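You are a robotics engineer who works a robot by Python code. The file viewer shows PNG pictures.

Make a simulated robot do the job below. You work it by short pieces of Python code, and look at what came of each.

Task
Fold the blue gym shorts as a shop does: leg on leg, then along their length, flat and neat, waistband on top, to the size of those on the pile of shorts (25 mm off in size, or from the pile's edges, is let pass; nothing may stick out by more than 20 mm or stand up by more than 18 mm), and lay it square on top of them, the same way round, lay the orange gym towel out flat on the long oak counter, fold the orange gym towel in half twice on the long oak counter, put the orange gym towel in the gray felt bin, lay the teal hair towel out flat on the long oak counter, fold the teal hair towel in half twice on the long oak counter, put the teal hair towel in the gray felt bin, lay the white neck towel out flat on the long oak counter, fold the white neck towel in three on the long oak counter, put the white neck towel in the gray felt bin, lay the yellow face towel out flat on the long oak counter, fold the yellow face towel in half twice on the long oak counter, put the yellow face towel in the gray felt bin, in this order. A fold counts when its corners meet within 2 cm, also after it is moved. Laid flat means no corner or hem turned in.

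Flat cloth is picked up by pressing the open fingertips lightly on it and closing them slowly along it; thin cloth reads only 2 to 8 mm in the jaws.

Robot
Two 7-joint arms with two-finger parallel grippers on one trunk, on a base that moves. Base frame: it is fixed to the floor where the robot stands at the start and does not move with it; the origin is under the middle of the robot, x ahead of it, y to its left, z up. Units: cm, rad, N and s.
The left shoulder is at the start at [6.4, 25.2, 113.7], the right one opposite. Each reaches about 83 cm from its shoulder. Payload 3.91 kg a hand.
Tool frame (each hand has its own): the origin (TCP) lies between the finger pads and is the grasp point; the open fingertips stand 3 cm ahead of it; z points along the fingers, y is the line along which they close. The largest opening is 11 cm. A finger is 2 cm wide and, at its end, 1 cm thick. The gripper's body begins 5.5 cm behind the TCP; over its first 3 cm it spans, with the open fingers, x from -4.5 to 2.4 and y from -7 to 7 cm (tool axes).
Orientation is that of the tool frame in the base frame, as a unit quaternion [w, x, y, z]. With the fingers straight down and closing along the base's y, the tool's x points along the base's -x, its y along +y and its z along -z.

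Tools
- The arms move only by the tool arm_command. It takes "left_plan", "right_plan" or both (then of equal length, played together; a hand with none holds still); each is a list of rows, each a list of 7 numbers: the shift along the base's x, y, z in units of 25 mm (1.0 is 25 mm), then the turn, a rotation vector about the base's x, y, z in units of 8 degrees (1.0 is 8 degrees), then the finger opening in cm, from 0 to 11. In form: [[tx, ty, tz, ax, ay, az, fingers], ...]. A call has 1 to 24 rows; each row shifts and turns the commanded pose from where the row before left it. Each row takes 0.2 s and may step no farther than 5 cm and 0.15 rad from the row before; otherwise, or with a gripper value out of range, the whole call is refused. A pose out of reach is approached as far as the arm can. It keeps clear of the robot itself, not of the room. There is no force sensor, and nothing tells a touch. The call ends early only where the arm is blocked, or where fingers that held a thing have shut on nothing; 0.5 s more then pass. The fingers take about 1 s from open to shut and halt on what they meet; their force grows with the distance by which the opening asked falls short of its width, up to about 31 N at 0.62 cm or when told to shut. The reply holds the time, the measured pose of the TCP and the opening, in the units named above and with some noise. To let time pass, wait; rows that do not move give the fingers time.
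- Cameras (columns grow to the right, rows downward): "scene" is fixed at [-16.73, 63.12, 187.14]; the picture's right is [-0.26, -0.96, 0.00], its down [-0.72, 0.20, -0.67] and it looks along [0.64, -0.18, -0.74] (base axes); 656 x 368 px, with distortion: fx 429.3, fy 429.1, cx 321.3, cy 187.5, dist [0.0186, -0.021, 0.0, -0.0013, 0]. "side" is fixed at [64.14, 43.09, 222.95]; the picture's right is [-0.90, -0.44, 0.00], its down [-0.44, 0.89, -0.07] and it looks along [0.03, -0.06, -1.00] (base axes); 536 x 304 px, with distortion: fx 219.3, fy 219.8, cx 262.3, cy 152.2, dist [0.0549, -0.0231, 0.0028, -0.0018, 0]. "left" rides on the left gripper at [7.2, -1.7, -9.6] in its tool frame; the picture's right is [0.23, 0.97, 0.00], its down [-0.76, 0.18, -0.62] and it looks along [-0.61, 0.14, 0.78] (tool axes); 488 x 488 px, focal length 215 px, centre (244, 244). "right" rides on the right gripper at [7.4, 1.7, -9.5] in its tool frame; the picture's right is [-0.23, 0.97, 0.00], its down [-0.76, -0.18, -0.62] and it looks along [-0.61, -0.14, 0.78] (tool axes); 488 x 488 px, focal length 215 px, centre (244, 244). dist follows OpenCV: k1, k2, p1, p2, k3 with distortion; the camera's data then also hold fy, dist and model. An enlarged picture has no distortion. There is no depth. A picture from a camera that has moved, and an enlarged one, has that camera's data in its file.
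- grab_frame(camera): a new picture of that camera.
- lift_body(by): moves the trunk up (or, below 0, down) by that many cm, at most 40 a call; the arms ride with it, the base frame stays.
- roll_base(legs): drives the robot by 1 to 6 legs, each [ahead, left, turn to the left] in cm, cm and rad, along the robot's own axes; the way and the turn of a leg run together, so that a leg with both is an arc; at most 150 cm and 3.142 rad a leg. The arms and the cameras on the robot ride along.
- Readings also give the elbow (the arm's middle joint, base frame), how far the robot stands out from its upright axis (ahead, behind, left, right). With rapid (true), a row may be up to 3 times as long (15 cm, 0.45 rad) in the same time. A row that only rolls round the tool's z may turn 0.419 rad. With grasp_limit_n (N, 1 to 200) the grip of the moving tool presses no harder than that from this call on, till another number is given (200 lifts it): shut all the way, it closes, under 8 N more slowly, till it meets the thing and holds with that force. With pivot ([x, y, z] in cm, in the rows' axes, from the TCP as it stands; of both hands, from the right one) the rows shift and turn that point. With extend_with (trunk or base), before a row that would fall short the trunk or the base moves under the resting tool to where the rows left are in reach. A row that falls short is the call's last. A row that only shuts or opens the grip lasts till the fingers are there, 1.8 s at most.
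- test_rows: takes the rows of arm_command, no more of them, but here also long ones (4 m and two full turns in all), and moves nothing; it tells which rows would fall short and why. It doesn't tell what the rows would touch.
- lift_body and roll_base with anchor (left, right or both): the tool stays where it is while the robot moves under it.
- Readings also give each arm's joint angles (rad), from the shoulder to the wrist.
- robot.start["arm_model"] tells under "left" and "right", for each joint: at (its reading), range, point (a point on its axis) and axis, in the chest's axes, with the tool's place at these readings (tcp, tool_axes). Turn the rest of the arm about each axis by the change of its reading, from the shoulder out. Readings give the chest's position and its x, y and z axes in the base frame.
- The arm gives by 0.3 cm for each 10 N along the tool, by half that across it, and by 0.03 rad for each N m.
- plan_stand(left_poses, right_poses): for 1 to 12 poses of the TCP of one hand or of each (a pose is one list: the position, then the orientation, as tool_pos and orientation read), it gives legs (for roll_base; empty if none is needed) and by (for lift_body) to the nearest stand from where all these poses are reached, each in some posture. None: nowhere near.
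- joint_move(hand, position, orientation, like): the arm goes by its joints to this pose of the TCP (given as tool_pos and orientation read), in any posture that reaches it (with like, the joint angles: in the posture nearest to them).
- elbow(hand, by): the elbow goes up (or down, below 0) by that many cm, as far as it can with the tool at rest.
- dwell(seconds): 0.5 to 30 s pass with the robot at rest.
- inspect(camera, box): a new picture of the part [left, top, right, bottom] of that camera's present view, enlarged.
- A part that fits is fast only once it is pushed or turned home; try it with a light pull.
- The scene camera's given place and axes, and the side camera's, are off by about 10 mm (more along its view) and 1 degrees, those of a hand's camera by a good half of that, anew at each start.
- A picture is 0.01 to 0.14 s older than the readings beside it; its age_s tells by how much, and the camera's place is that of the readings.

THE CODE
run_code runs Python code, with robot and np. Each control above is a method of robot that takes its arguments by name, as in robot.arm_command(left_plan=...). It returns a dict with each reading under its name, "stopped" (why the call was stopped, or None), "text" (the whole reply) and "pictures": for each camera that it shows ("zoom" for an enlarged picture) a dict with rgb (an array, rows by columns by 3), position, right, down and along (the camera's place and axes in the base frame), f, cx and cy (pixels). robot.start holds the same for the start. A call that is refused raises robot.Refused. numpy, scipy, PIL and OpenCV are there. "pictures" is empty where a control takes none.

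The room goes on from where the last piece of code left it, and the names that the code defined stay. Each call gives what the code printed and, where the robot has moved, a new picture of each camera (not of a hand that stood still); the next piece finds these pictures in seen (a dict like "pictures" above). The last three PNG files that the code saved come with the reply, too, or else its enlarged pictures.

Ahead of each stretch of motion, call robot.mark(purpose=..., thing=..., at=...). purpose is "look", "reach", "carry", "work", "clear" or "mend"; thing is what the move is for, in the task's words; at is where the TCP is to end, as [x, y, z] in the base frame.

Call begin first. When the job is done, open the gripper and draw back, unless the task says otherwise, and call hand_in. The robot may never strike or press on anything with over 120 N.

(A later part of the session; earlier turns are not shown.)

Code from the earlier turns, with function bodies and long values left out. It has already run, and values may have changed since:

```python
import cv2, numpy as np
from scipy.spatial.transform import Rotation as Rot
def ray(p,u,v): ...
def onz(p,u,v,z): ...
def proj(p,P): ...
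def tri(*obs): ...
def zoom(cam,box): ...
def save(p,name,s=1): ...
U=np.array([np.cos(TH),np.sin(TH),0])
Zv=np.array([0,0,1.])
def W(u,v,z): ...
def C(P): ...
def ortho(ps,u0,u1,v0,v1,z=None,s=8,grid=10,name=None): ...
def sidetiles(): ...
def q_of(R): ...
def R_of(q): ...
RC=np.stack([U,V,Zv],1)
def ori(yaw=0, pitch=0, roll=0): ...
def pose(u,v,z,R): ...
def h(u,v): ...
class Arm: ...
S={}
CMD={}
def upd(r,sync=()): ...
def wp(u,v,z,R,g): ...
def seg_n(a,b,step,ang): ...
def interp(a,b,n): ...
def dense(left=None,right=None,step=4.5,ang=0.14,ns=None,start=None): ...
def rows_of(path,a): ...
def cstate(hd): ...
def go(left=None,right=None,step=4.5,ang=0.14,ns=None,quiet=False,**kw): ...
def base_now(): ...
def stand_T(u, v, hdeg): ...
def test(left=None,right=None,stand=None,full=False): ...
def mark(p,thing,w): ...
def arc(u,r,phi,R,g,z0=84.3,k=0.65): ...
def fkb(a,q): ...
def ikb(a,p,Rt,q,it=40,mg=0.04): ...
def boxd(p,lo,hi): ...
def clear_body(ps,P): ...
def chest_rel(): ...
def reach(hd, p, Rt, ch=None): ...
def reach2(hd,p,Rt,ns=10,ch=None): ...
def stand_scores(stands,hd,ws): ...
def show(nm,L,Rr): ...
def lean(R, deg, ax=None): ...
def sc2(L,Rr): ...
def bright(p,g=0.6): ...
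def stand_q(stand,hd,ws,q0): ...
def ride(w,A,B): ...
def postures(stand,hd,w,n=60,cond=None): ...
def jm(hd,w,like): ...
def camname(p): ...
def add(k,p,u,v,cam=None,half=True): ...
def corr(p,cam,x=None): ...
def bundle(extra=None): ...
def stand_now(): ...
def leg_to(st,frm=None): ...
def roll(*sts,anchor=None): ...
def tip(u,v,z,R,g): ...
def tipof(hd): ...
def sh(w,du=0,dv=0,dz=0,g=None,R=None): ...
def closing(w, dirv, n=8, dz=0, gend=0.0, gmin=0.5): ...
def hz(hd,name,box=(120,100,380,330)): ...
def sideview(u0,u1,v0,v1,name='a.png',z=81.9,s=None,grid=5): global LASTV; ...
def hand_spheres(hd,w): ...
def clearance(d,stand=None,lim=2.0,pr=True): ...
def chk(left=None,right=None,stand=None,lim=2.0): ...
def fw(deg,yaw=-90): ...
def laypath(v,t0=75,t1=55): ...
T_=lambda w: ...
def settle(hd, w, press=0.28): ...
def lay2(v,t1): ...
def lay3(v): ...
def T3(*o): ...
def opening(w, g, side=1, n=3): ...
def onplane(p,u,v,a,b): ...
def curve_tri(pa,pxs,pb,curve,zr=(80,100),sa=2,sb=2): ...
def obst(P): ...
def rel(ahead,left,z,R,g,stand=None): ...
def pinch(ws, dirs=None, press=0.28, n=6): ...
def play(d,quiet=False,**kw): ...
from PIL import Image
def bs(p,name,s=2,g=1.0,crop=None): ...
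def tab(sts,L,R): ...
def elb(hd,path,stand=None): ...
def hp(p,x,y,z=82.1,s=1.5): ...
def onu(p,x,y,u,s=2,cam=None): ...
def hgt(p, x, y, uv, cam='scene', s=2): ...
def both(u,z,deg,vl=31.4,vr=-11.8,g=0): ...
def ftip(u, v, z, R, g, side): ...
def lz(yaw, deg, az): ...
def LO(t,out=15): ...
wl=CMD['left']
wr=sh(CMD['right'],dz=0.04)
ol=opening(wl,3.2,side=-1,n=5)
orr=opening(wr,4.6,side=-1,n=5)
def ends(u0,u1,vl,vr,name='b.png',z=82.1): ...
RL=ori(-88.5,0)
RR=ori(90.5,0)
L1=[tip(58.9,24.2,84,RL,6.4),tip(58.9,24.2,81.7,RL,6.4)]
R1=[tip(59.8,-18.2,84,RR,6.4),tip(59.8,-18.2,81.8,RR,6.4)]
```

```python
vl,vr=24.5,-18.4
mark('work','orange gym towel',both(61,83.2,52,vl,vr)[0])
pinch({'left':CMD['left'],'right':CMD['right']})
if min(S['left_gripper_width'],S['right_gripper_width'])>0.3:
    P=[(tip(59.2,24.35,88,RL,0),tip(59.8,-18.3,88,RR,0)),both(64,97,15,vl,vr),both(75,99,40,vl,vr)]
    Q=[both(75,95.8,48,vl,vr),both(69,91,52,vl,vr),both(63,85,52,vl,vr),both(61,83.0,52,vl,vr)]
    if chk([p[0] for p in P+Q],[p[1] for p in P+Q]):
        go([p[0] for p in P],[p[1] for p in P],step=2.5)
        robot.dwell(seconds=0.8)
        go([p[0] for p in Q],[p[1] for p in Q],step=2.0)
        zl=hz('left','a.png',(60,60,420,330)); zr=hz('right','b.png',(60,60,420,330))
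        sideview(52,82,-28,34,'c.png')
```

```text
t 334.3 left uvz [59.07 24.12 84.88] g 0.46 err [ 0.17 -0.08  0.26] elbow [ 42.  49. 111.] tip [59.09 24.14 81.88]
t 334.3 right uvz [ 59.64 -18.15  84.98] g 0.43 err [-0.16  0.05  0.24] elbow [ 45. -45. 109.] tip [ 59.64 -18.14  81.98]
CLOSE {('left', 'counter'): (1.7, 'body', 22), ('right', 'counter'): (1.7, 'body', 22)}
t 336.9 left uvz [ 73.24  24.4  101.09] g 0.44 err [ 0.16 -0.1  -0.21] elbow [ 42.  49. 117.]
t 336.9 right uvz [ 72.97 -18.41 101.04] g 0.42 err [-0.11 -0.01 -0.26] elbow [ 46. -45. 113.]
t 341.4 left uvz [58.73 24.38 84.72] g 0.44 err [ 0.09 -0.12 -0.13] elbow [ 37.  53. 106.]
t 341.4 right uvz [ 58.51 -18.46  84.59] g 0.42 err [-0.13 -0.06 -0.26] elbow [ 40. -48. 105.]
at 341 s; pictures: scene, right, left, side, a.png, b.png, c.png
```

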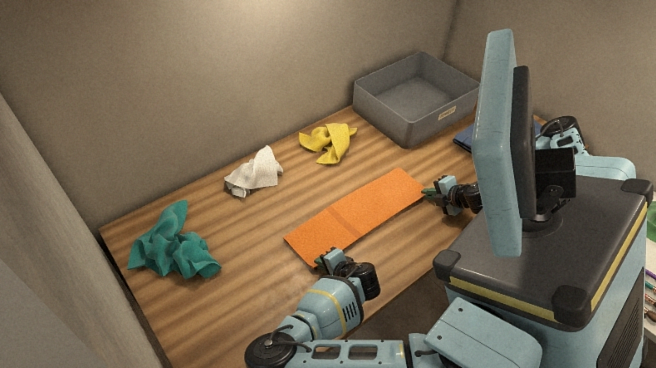

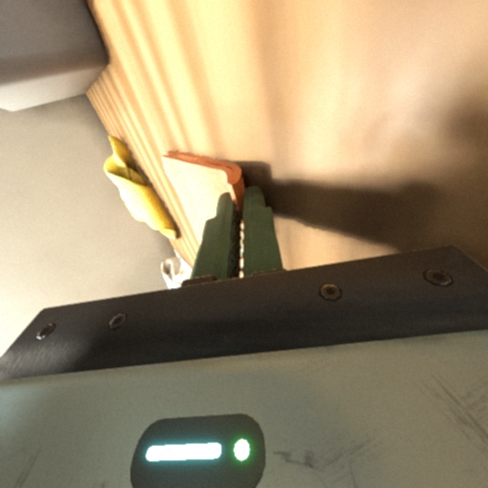

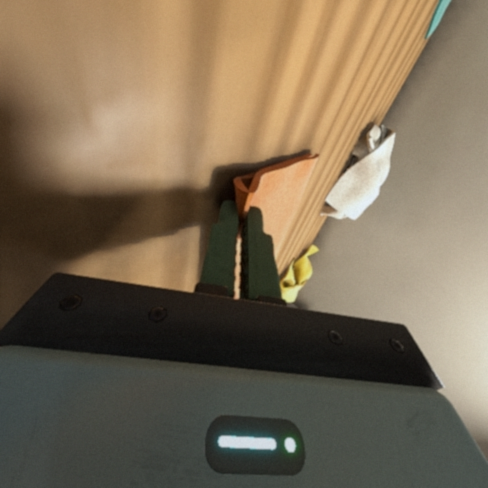

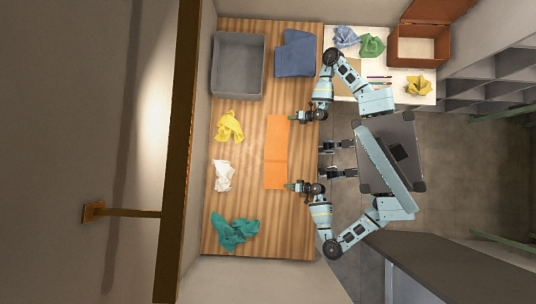

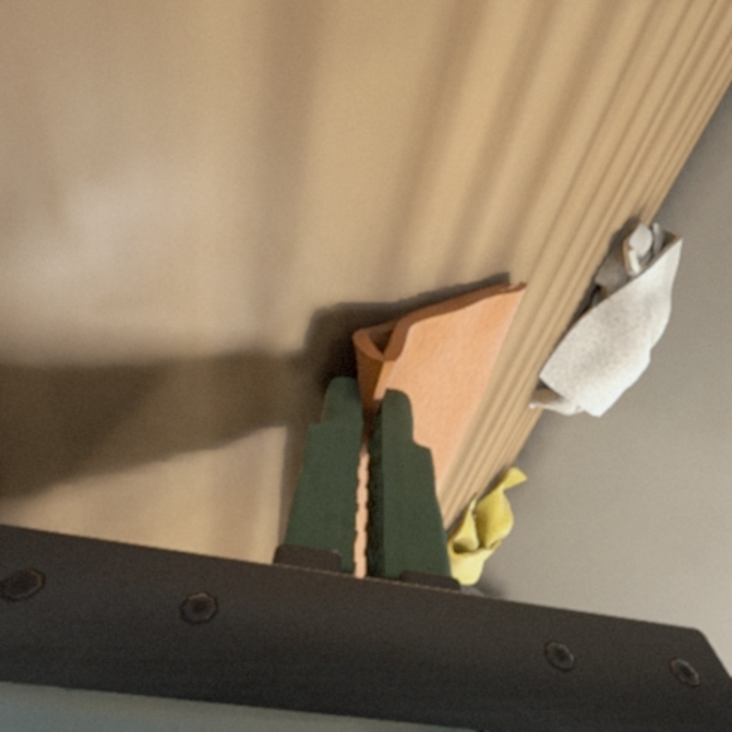

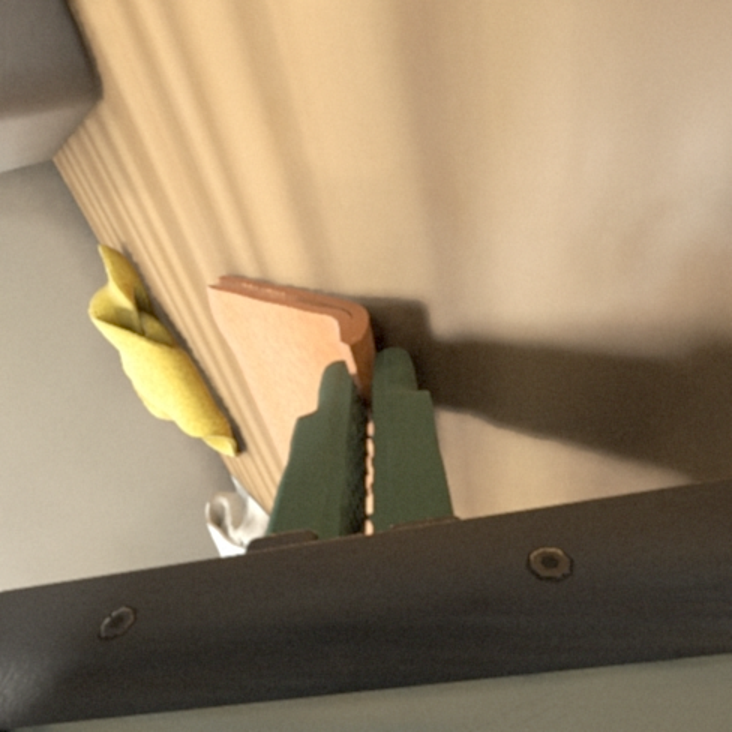

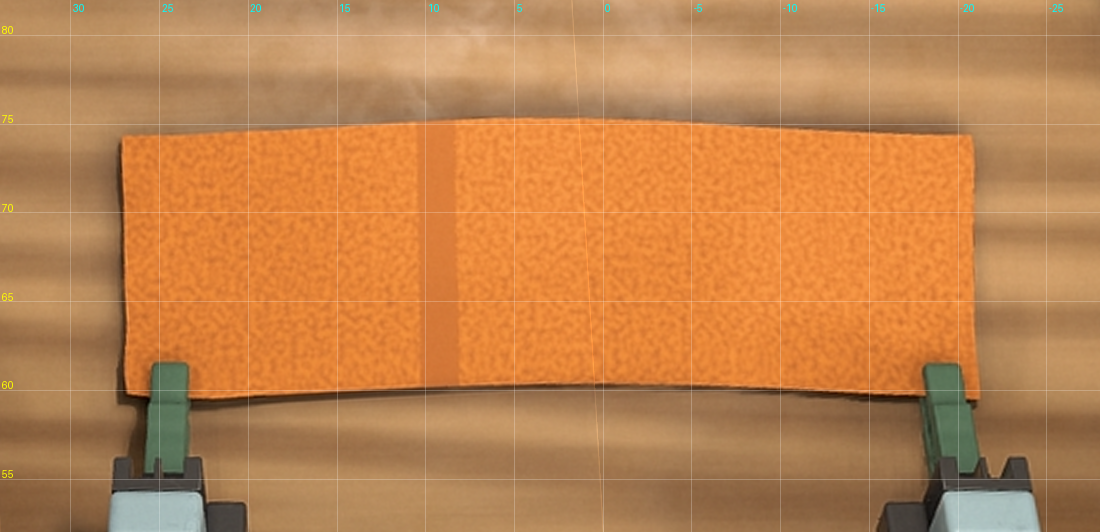

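```python
def RA(a,t=52): return lz(90+a,t,a)
wl,wr=both(59.3,82.8,52,vl,vr); wr=sh(wr,dz=0.1)
def F(u,v,a,g=4,t=52,z=82.7): return ftip(u,v,z,RA(a,t),g,1)
R1=[wr,F(59.2,-18.4,0,2.2),F(59.2,-18.4,0),F(60.2,-18.2,30),F(61.7,-18.0,60)]
R2=[F(65,-18.0,90)]
L1=[wl]
if chk(L1,R1+R2,lim=3):
    go(L1,R1,step=1.0)
    zr=hz('right','b.png',(60,60,420,330))
    sideview(52,82,-32,-2,'c.png',s=22)
    z=zoom('scene',[370,150,470,230]); bs(z,'a.png',1.5,1.2)
```

```text
CLOSE {('left', 'counter'): (1.5, 'body', 0), ('right', 'counter'): (1.6, 'body', 0)}
t 344.6 left uvz [57.05 24.44 84.56] g 0.44 err [ 0.11 -0.06 -0.09] elbow [ 37.  54. 105.]
t 344.6 right uvz [ 61.01 -19.04  85.93] g 3.98 err [-0.12 -0.06 -0.19] elbow [ 35. -52. 112.]
at 345 s; pictures: scene, right, left, side, b.png, c.png, a.png
```

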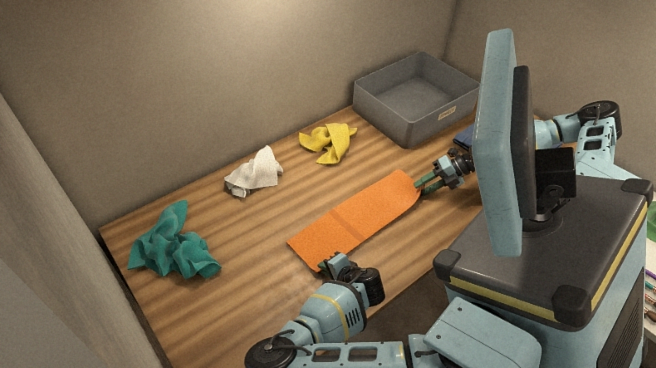

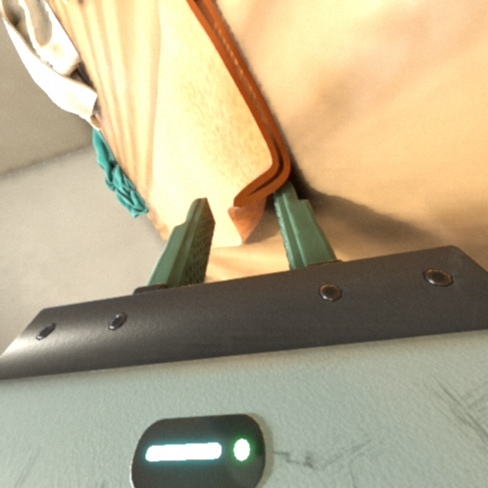

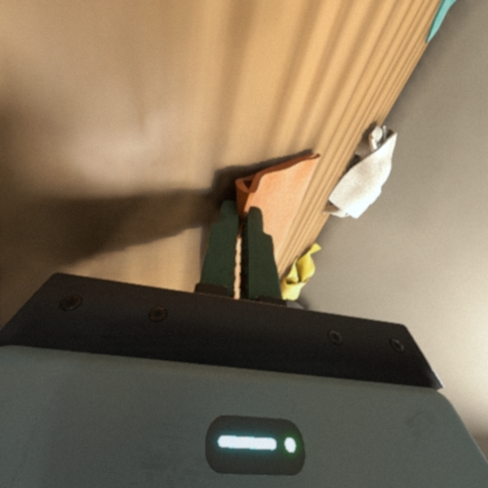

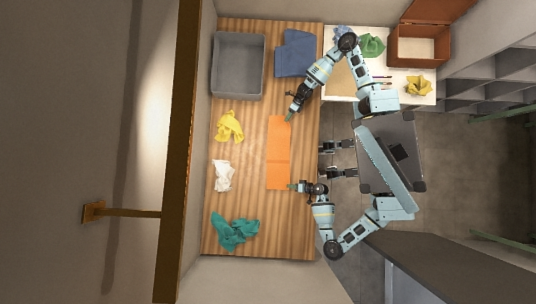

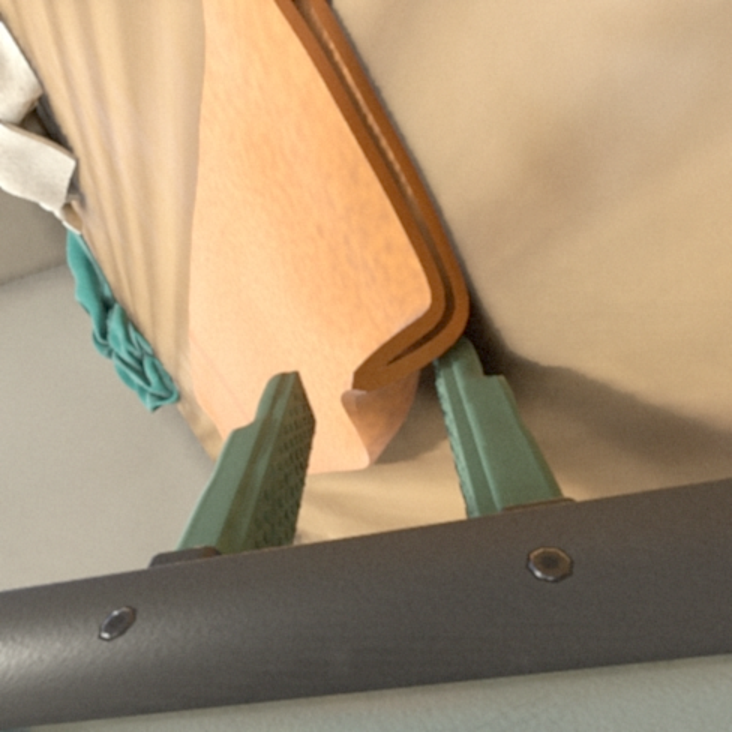

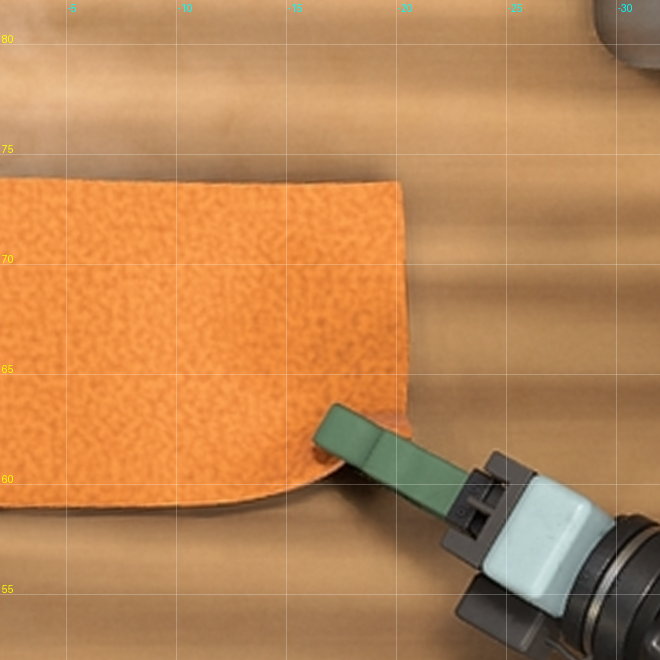

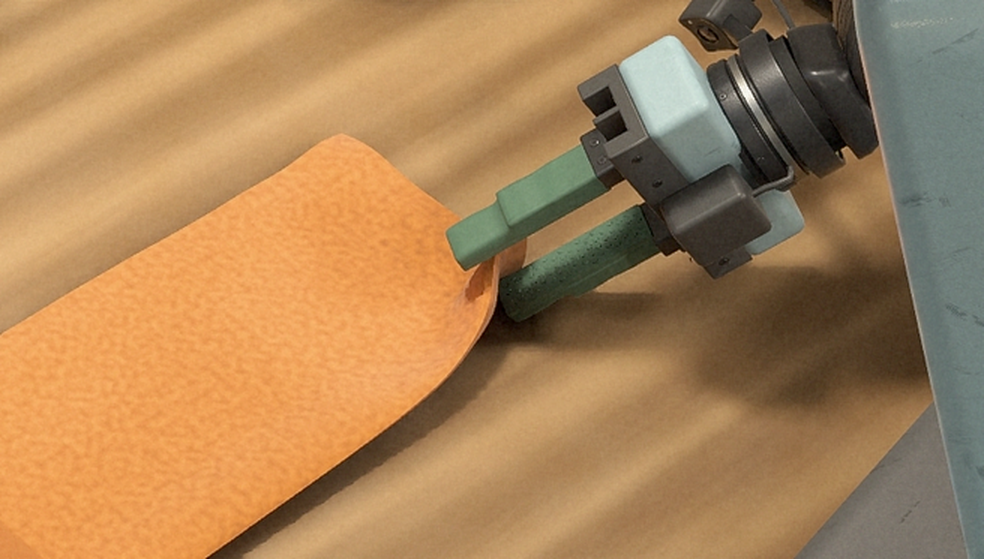

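```python
R1=[F(58.3,-20.5,55,z=82.8),F(57,-22,50,z=86,t=42),tip(60,-16,100,lz(60,20,70),4.5)]
if chk(None,R1):
    mark('clear','orange gym towel',R1[-1]); go(None,R1,step=[1.5,3,4.5])
    sideview(52,82,-28,34,'c.png')
    z=zoom('scene',[370,150,470,230]); bs(z,'a.png',1.5,1.2)
st=(5,3,6)
Lh=tip(58.5,9,102,ori(-180,-70),0)
for s_ in (None,st):
    print(s_,test([tip(58.7,21,90,lean(ori(-125,0),58),0),tip(58.6,15,98,lean(ori(-155,0),65),0),Lh],[tip(62,-10,106,ori(0,0,25),4.5),tip(64,0,108,ori(0,0,25),4.5),tip(65,8,99,ori(0,0,20),4.5)],s_))
print(test(None,[tip(65,-17.5,84,ori(0,0,50),0)],st))
```

```text
t 348.3 right uvz [ 59.53 -16.99 102.83] g 4.58 err [-0.12 -0.02 -0.28] elbow [ 41. -49. 118.]
None every row is in reach
(5, 3, 6) every row is in reach
every row is in reach
at 348 s; pictures: scene, right, side, c.png, a.png
```

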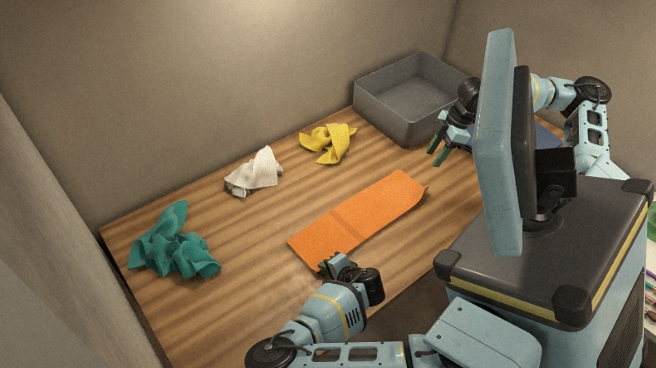

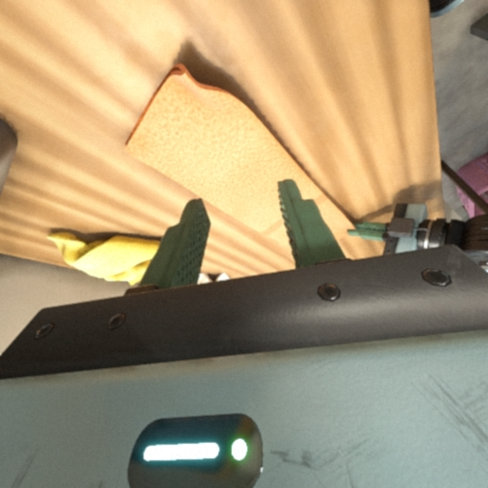

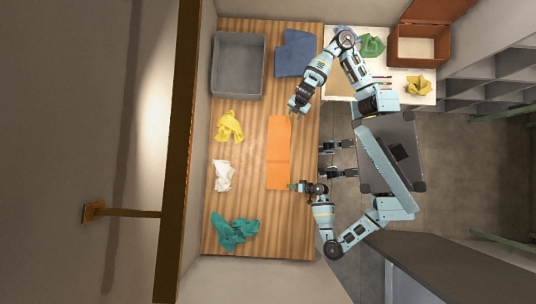

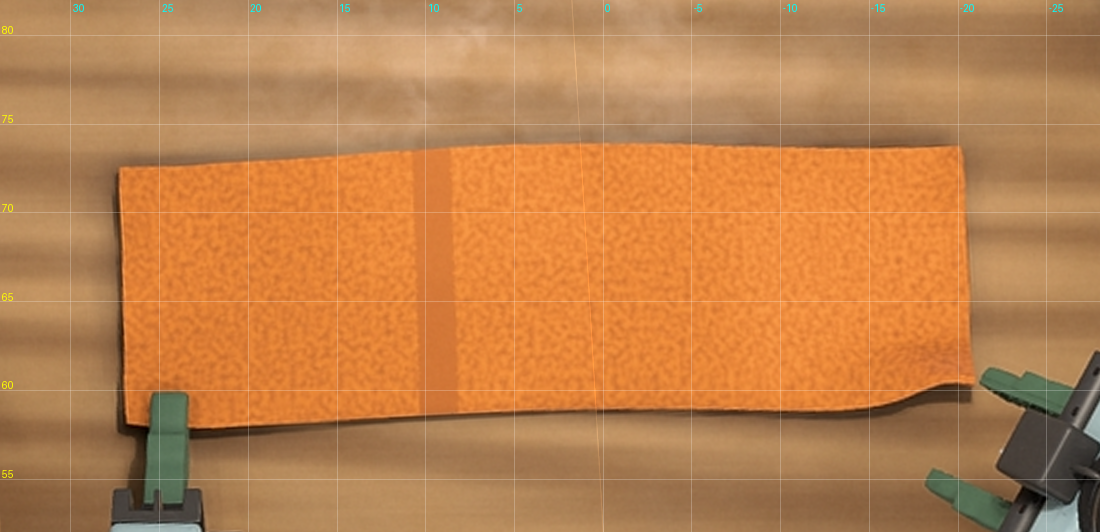

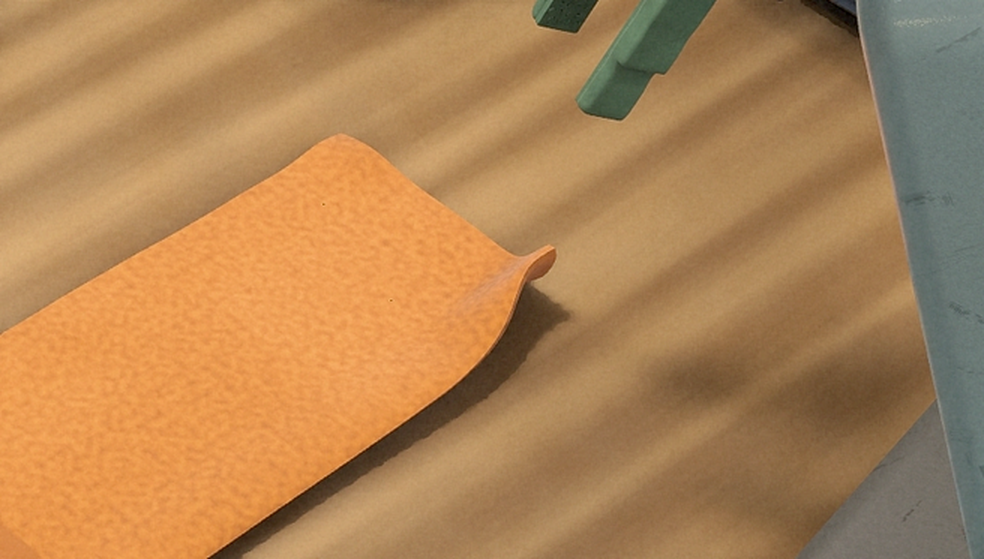

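```python
Rg=ori(0,0)
R1=[tip(63,-16.8,87,Rg,4.5),tip(62.6,-16.8,84.5,Rg,4.5),tip(61,-16.8,83.2,Rg,4.5),tip(60.2,-16.8,82.25,Rg,4.5)]
if chk(None,R1):
    mark('mend','orange gym towel',R1[-1]); go(None,R1,step=[4.5,2,1,.7])
    go(None,[sh(R1[-1],dz=4),tip(64,-10,100,ori(0,0,20),4.5)])
    sideview(52,82,-28,34,'c.png')
    z=zoom('scene',[370,150,470,230]); bs(z,'a.png',1.5,1.2)
```

```text
t 351.9 right uvz [ 60.26 -16.78  85.33] g 4.46 err [0.06 0.02 0.08] elbow [ 48. -43. 114.]
t 353.5 right uvz [ 63.92 -11.11 102.52] g 4.49 err [-0.08 -0.08 -0.3 ] elbow [ 47. -43. 119.]
at 354 s; pictures: scene, right, side, c.png, a.png
```

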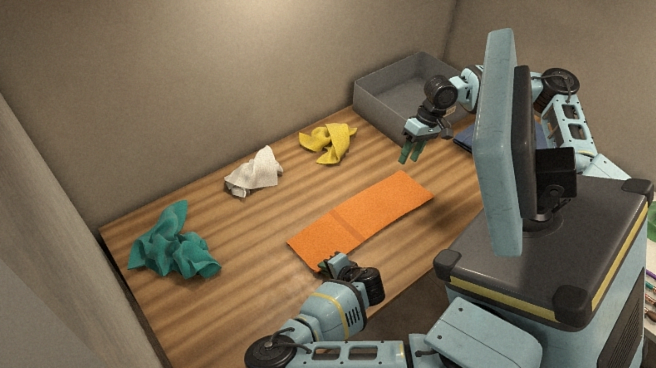

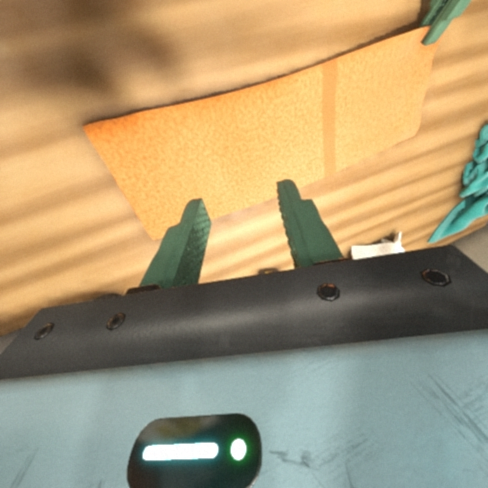

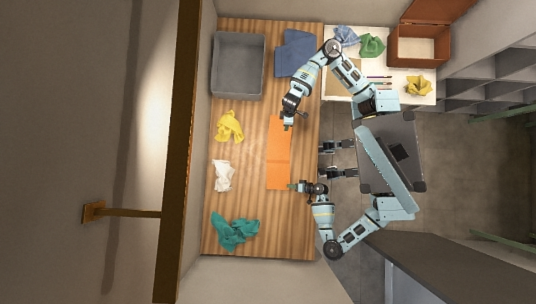

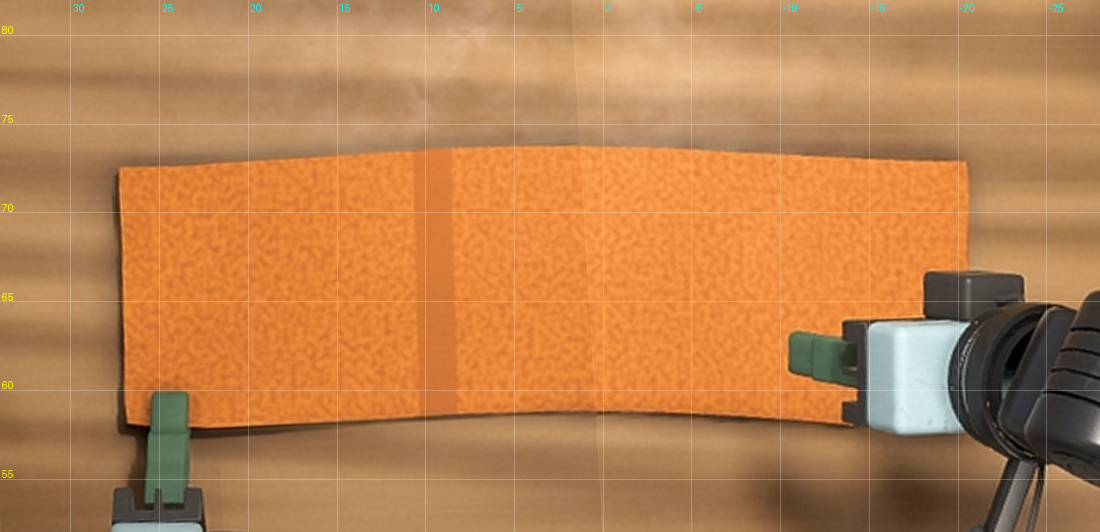

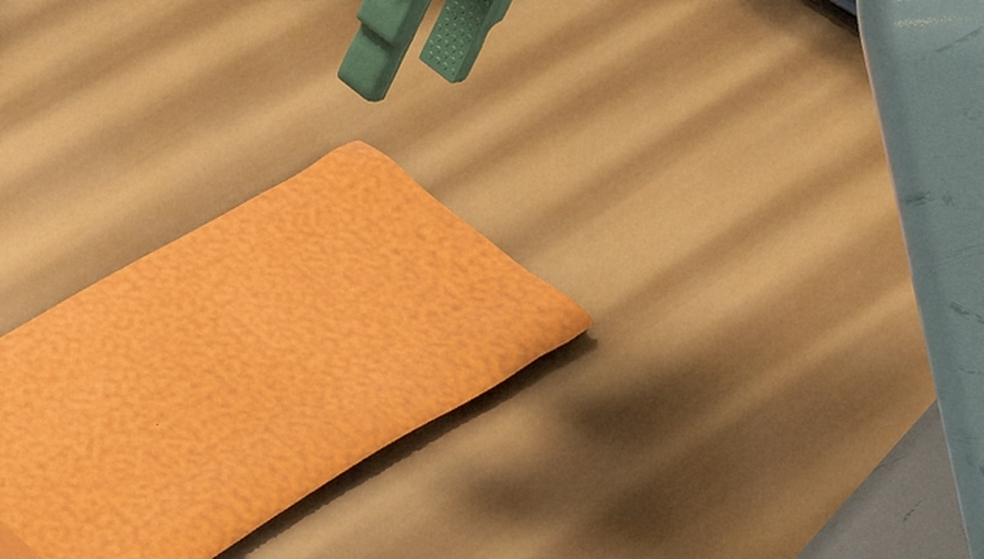

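```python
def arcL(a,t,r=20.6,vc=3.6,u=59.3): 
    R_=Rot.from_rotvec(U*np.radians(a)).as_matrix()
    Rh=lean(ori(-90-a*90/78,0),t)
    return [W(u,vc+r*np.cos(np.radians(a)),83+r*np.sin(np.radians(a)))-3*Rh[:,2],Rh,0]
L1=[arcL(20,60),arcL(40,68),arcL(60,74),arcL(75,76)]
if chk(L1,None):
    mark('work','orange gym towel',L1[-1]); go(L1,None,step=2.2)
    robot.dwell(seconds=0.6)
    z=zoom('scene',[270,130,440,270]); bs(z,'a.png',1.7,1.3)
    sideview(50,82,-10,24,'c.png',s=20,z=100)
    zr=hz('right','b.png',(150,0,488,300))
```

```text
CLOSE {('left', 'counter'): (0.8, 'elbow', 13)}
t 357.4 left uvz [ 56.56   8.84 103.52] g 0.43 err [ 0.17 -0.09 -0.1 ] elbow [ 47.  35. 122.]
at 358 s; pictures: scene, left, side, a.png, c.png, b.png
```

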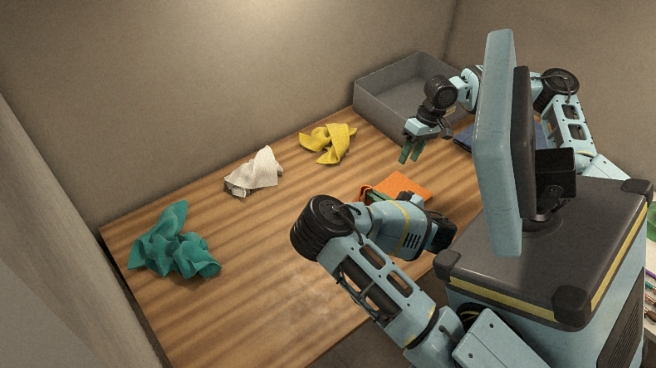

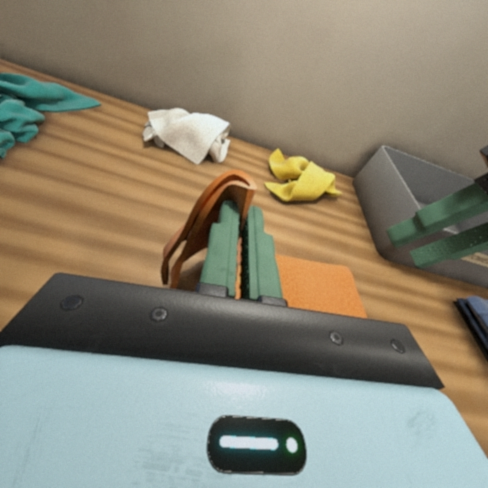

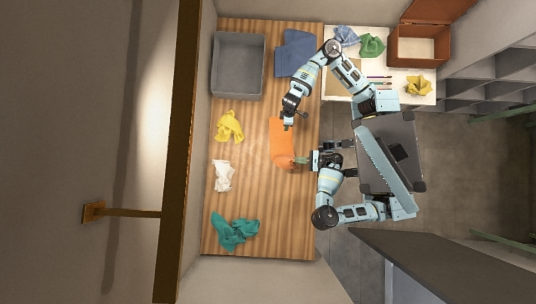

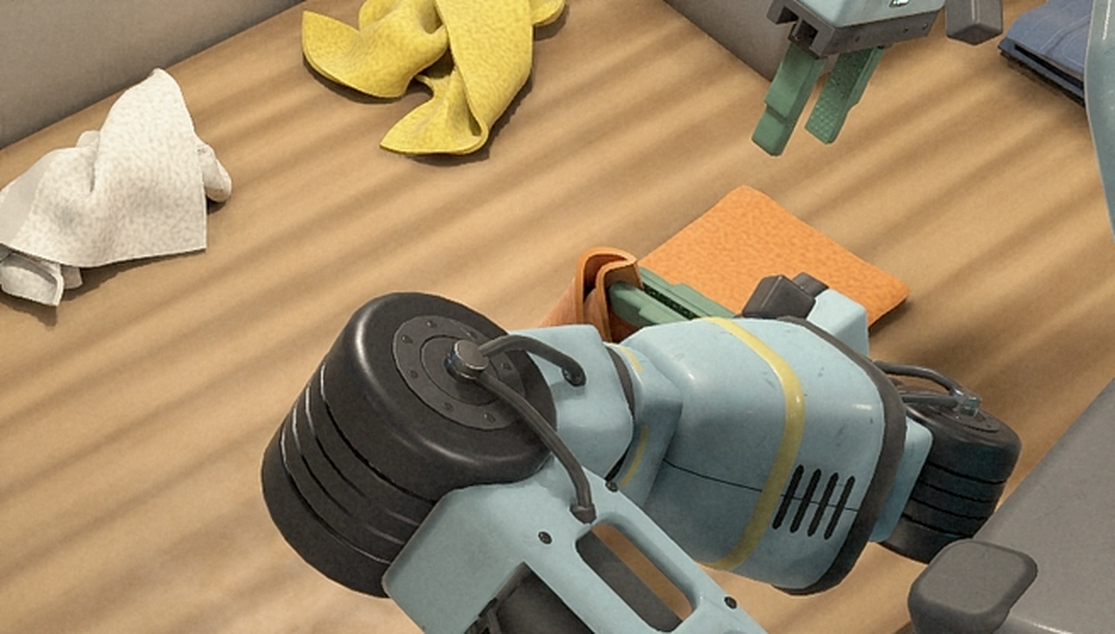

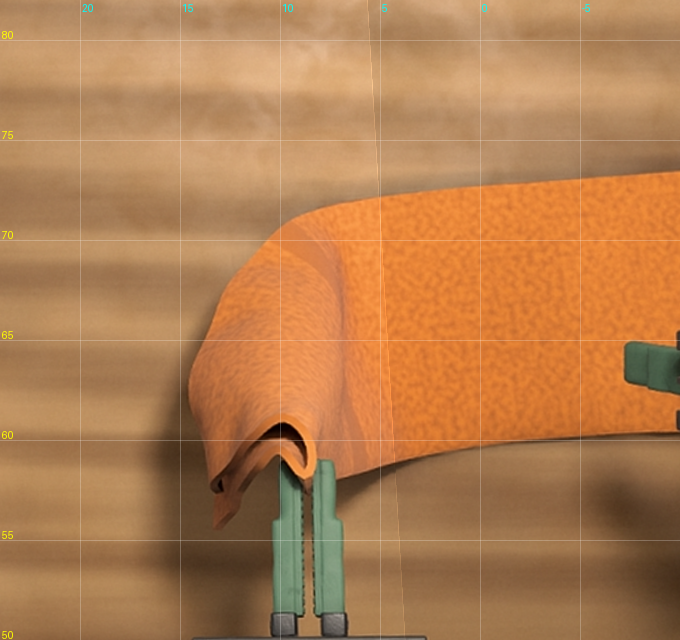

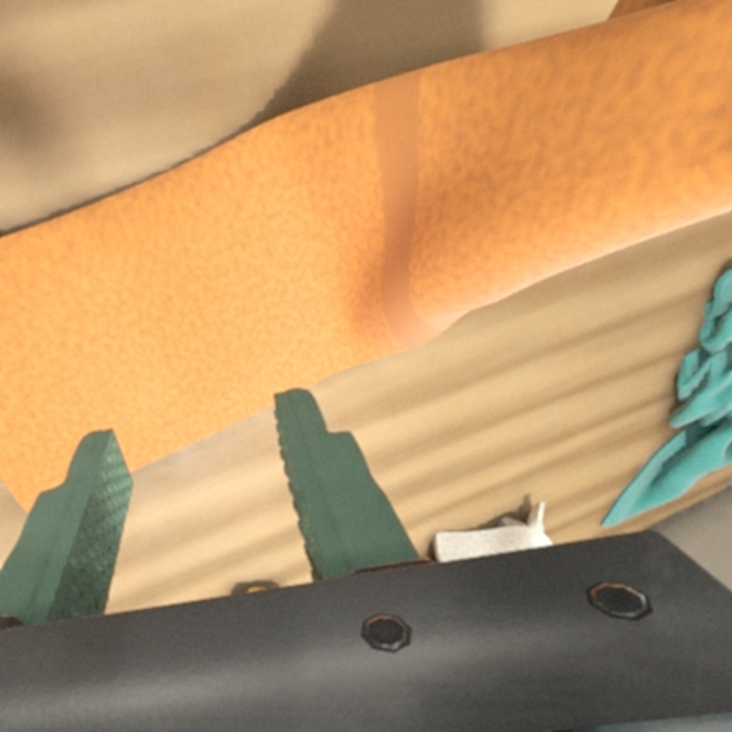

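```python
def LP(u,v,z,yaw,t): 
    Rh=lean(ori(yaw,0),t); return [W(u,v,z)-3*Rh[:,2],Rh,0]
L1=[LP(64,15,100.5,-140,72),LP(69,21.5,96,-105,66)]
if chk(L1,None):
    mark('mend','orange gym towel',L1[-1]); go(L1,None,step=2.0)
    robot.dwell(seconds=0.6)
    z=zoom('scene',[250,150,420,290]); bs(z,'a.png',1.7,1.3)
    sideview(50,82,-4,32,'c.png',s=20,z=85)
    zl=hz('left','b.png',(60,0,420,330))
```

```text
t 360.9 left uvz [66.41 21.44 97.06] g 0.44 err [ 0.15 -0.06 -0.16] elbow [ 41.  51. 111.]
at 362 s; pictures: scene, left, side, a.png, c.png, b.png
```

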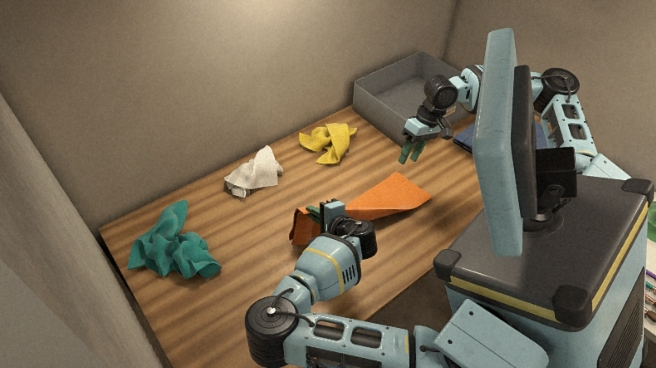

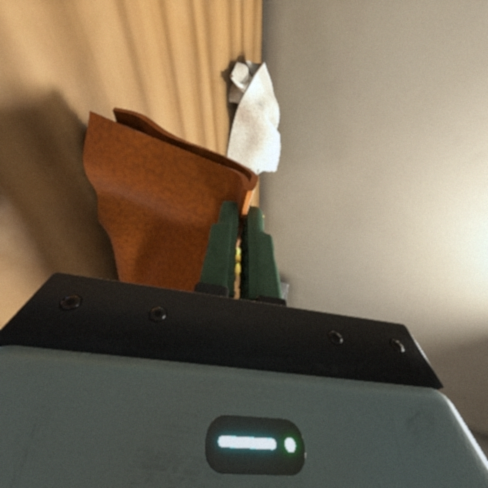

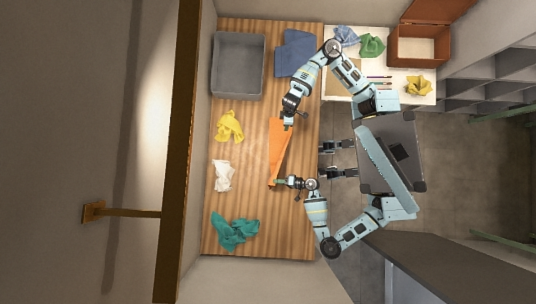

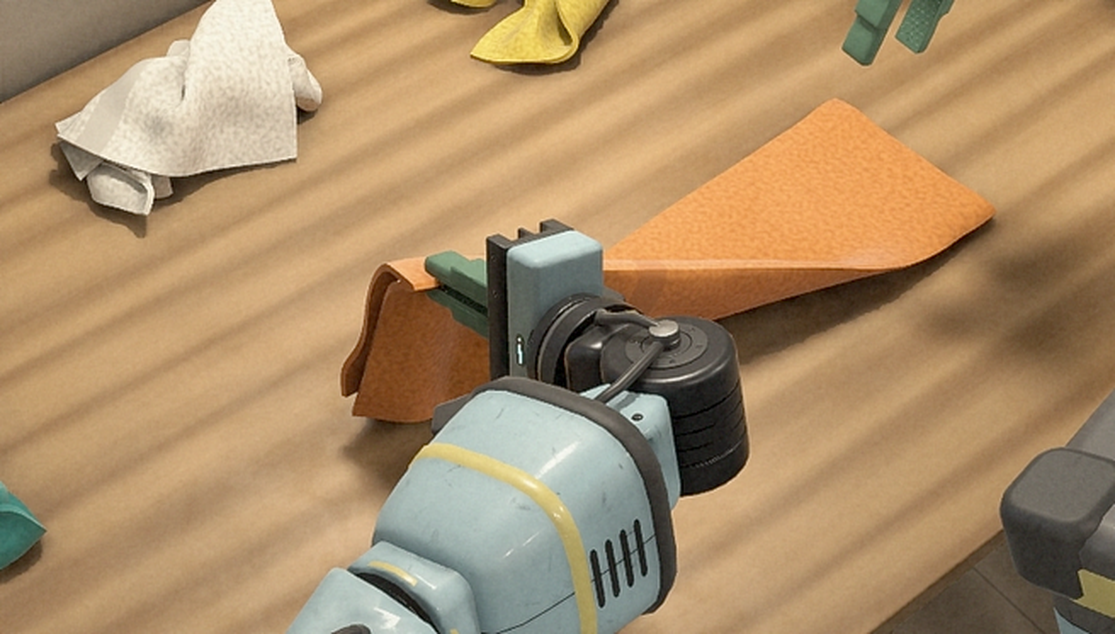

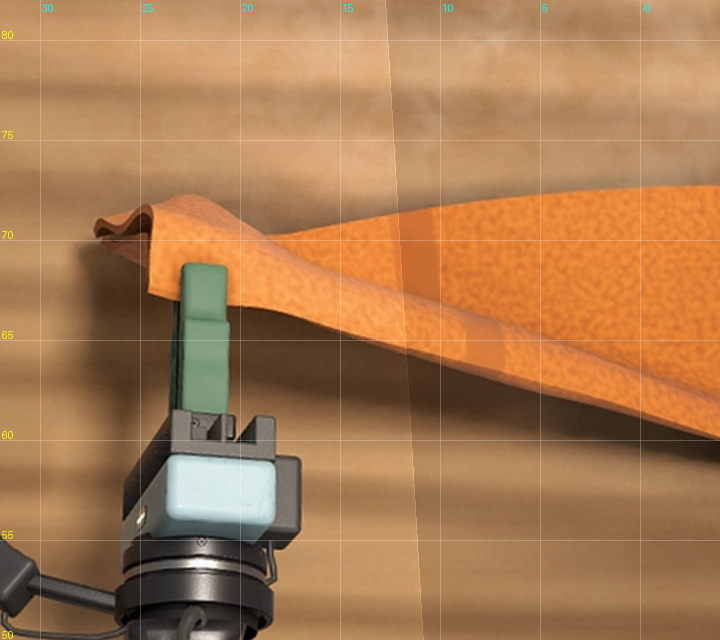

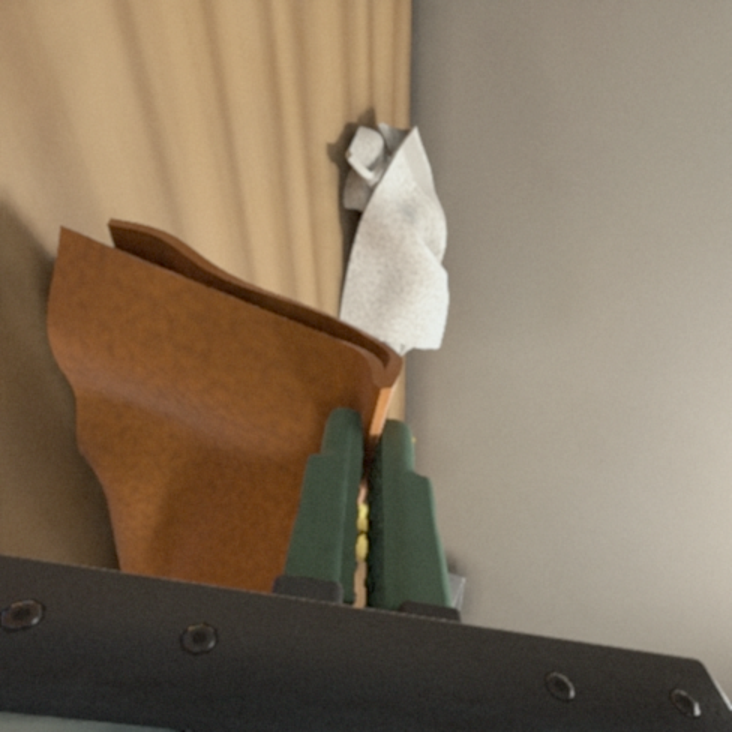

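```python
def PT(u,v,z,R,g): return [W(u,v,z)-3*R[:,2],R,g]
def LA(a,t): return lz(-90+a,t,a)
Lh=PT(67,21.8,97.5,LA(-25,58),0)
Rg=RA(22,58); Rgr=PT(67,16.2,95,Rg,4.5); Rpre=[Rgr[0]-5*Rg[:,2],Rg,4.5]
R1=[PT(60,0,101,RA(40,45),4.5),Rpre]
if chk([Lh,Lh,Lh],R1+[Rgr]):
    mark('reach','orange gym towel',Rgr); go([Lh,Lh],R1,step=3.5)
    sideview(50,82,-4,32,'c.png',s=20,z=96)
    zr=hz('right','b.png',(60,0,420,330)); zl=hz('left','a.png',(60,0,420,330))
```

```text
t 367.6 left uvz [64.82 22.93 98.81] g 0.44 err [ 0.13  0.06 -0.28] elbow [ 35.  56. 114.]
t 367.6 right uvz [60.48 13.56 98.94] g 4.49 err [-0.23 -0.1  -0.3 ] elbow [ 56. -20. 118.]
at 368 s; pictures: scene, right, left, side, c.png, b.png, a.png
```

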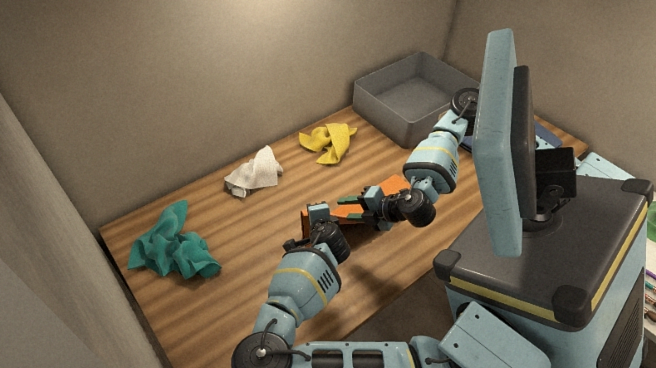

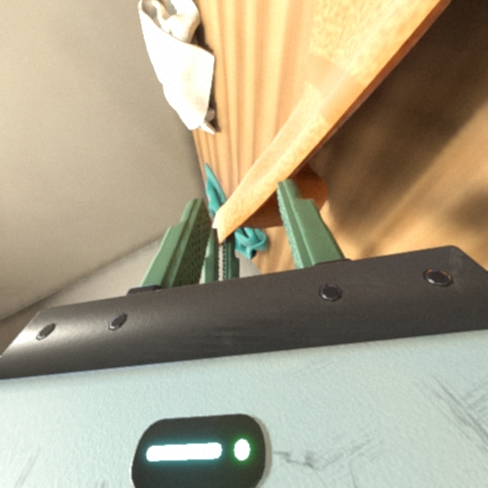

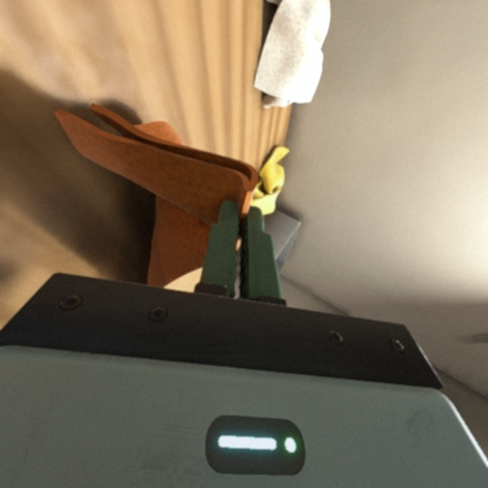

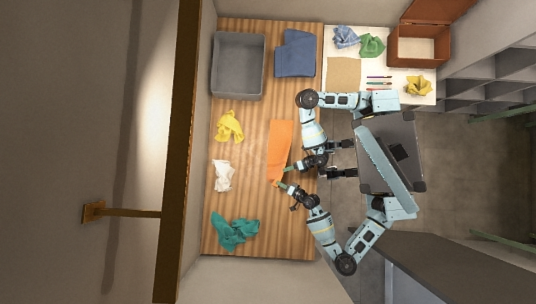

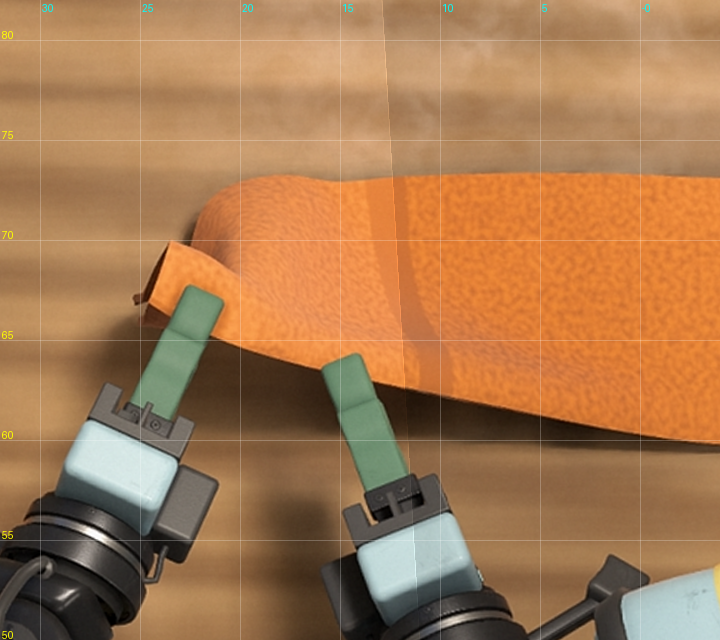

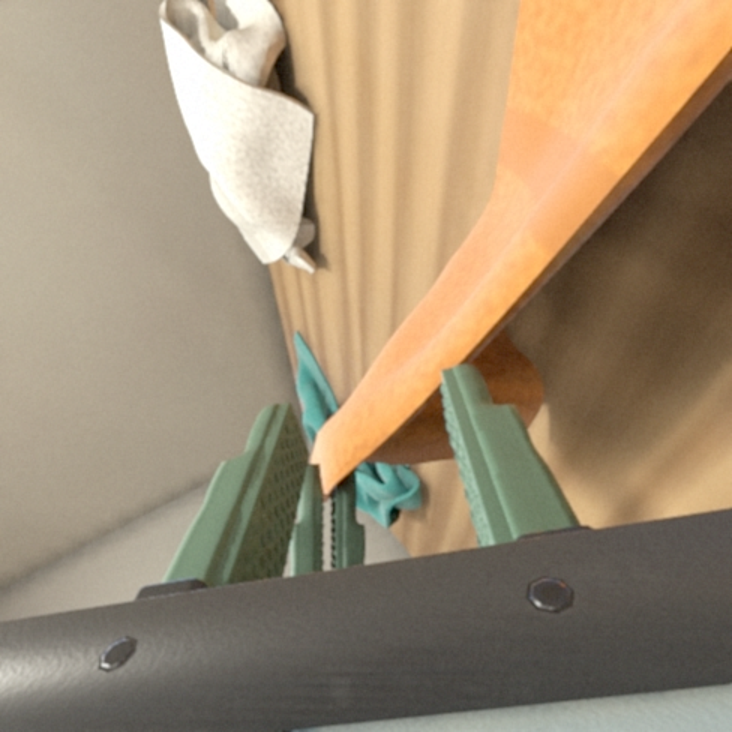

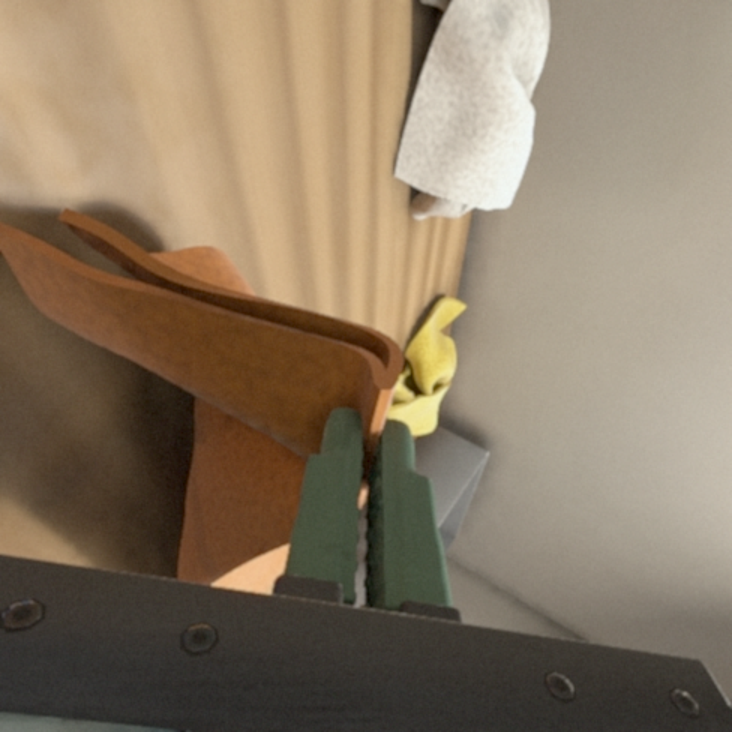

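```python
def onvp(p,x,y,a,b,s=1.5,cam=None):
    q=corr(p,cam) if cam else p
    o,d=ray(q,(x+.5)/s-.5,(y+.5)/s-.5);A_=W(*a,0);B_=W(*b,0);n=np.cross(B_-A_,Zv);return C(o+d*((A_-o)@n)/(d@n)).round(1)
for xy in ((332,490),(440,390),(500,330),(600,215)): print(onvp(zr,*xy,(65.2,21.5),(62.6,12),cam='right'))
```

```text
[64.6 19.4 98.2]
[63.5 15.5 93.8]
[63.  13.4 92. ]
[62.1 10.1 90.2]
at 368 s; pictures: none, as the robot has not moved
```

```python
def rollz(R,deg): return R@Rot.from_euler('z',deg,degrees=True).as_matrix()
Rg2=rollz(Rg,22); 
if Rg2[2,0]>0: Rg2=rollz(Rg,-22)
print(Rg2.T@RC)
Rgr=PT(66.0,16.4,93.1,Rg2,4.5); Rpre=[Rgr[0]-4.5*Rg2[:,2],Rg2,4.5]
if chk(None,[Rpre,Rgr]):
    go(None,[Rpre,Rgr],step=[2,1.5])
    zr=hz('right','b.png',(60,0,420,330))
    sideview(50,82,-4,32,'c.png',s=20,z=96)
```

```text
[[ 0.16327276 -0.93403352 -0.31768441]
 [-0.59588574  0.16327276 -0.7862965 ]
 [ 0.7862965   0.31768441 -0.52991926]]
t 370.2 right uvz [63.39 15.33 94.45] g 4.49 err [-0.25 -0.12 -0.24] elbow [ 56. -20. 112.]
at 370 s; pictures: scene, right, side, b.png, c.png
```

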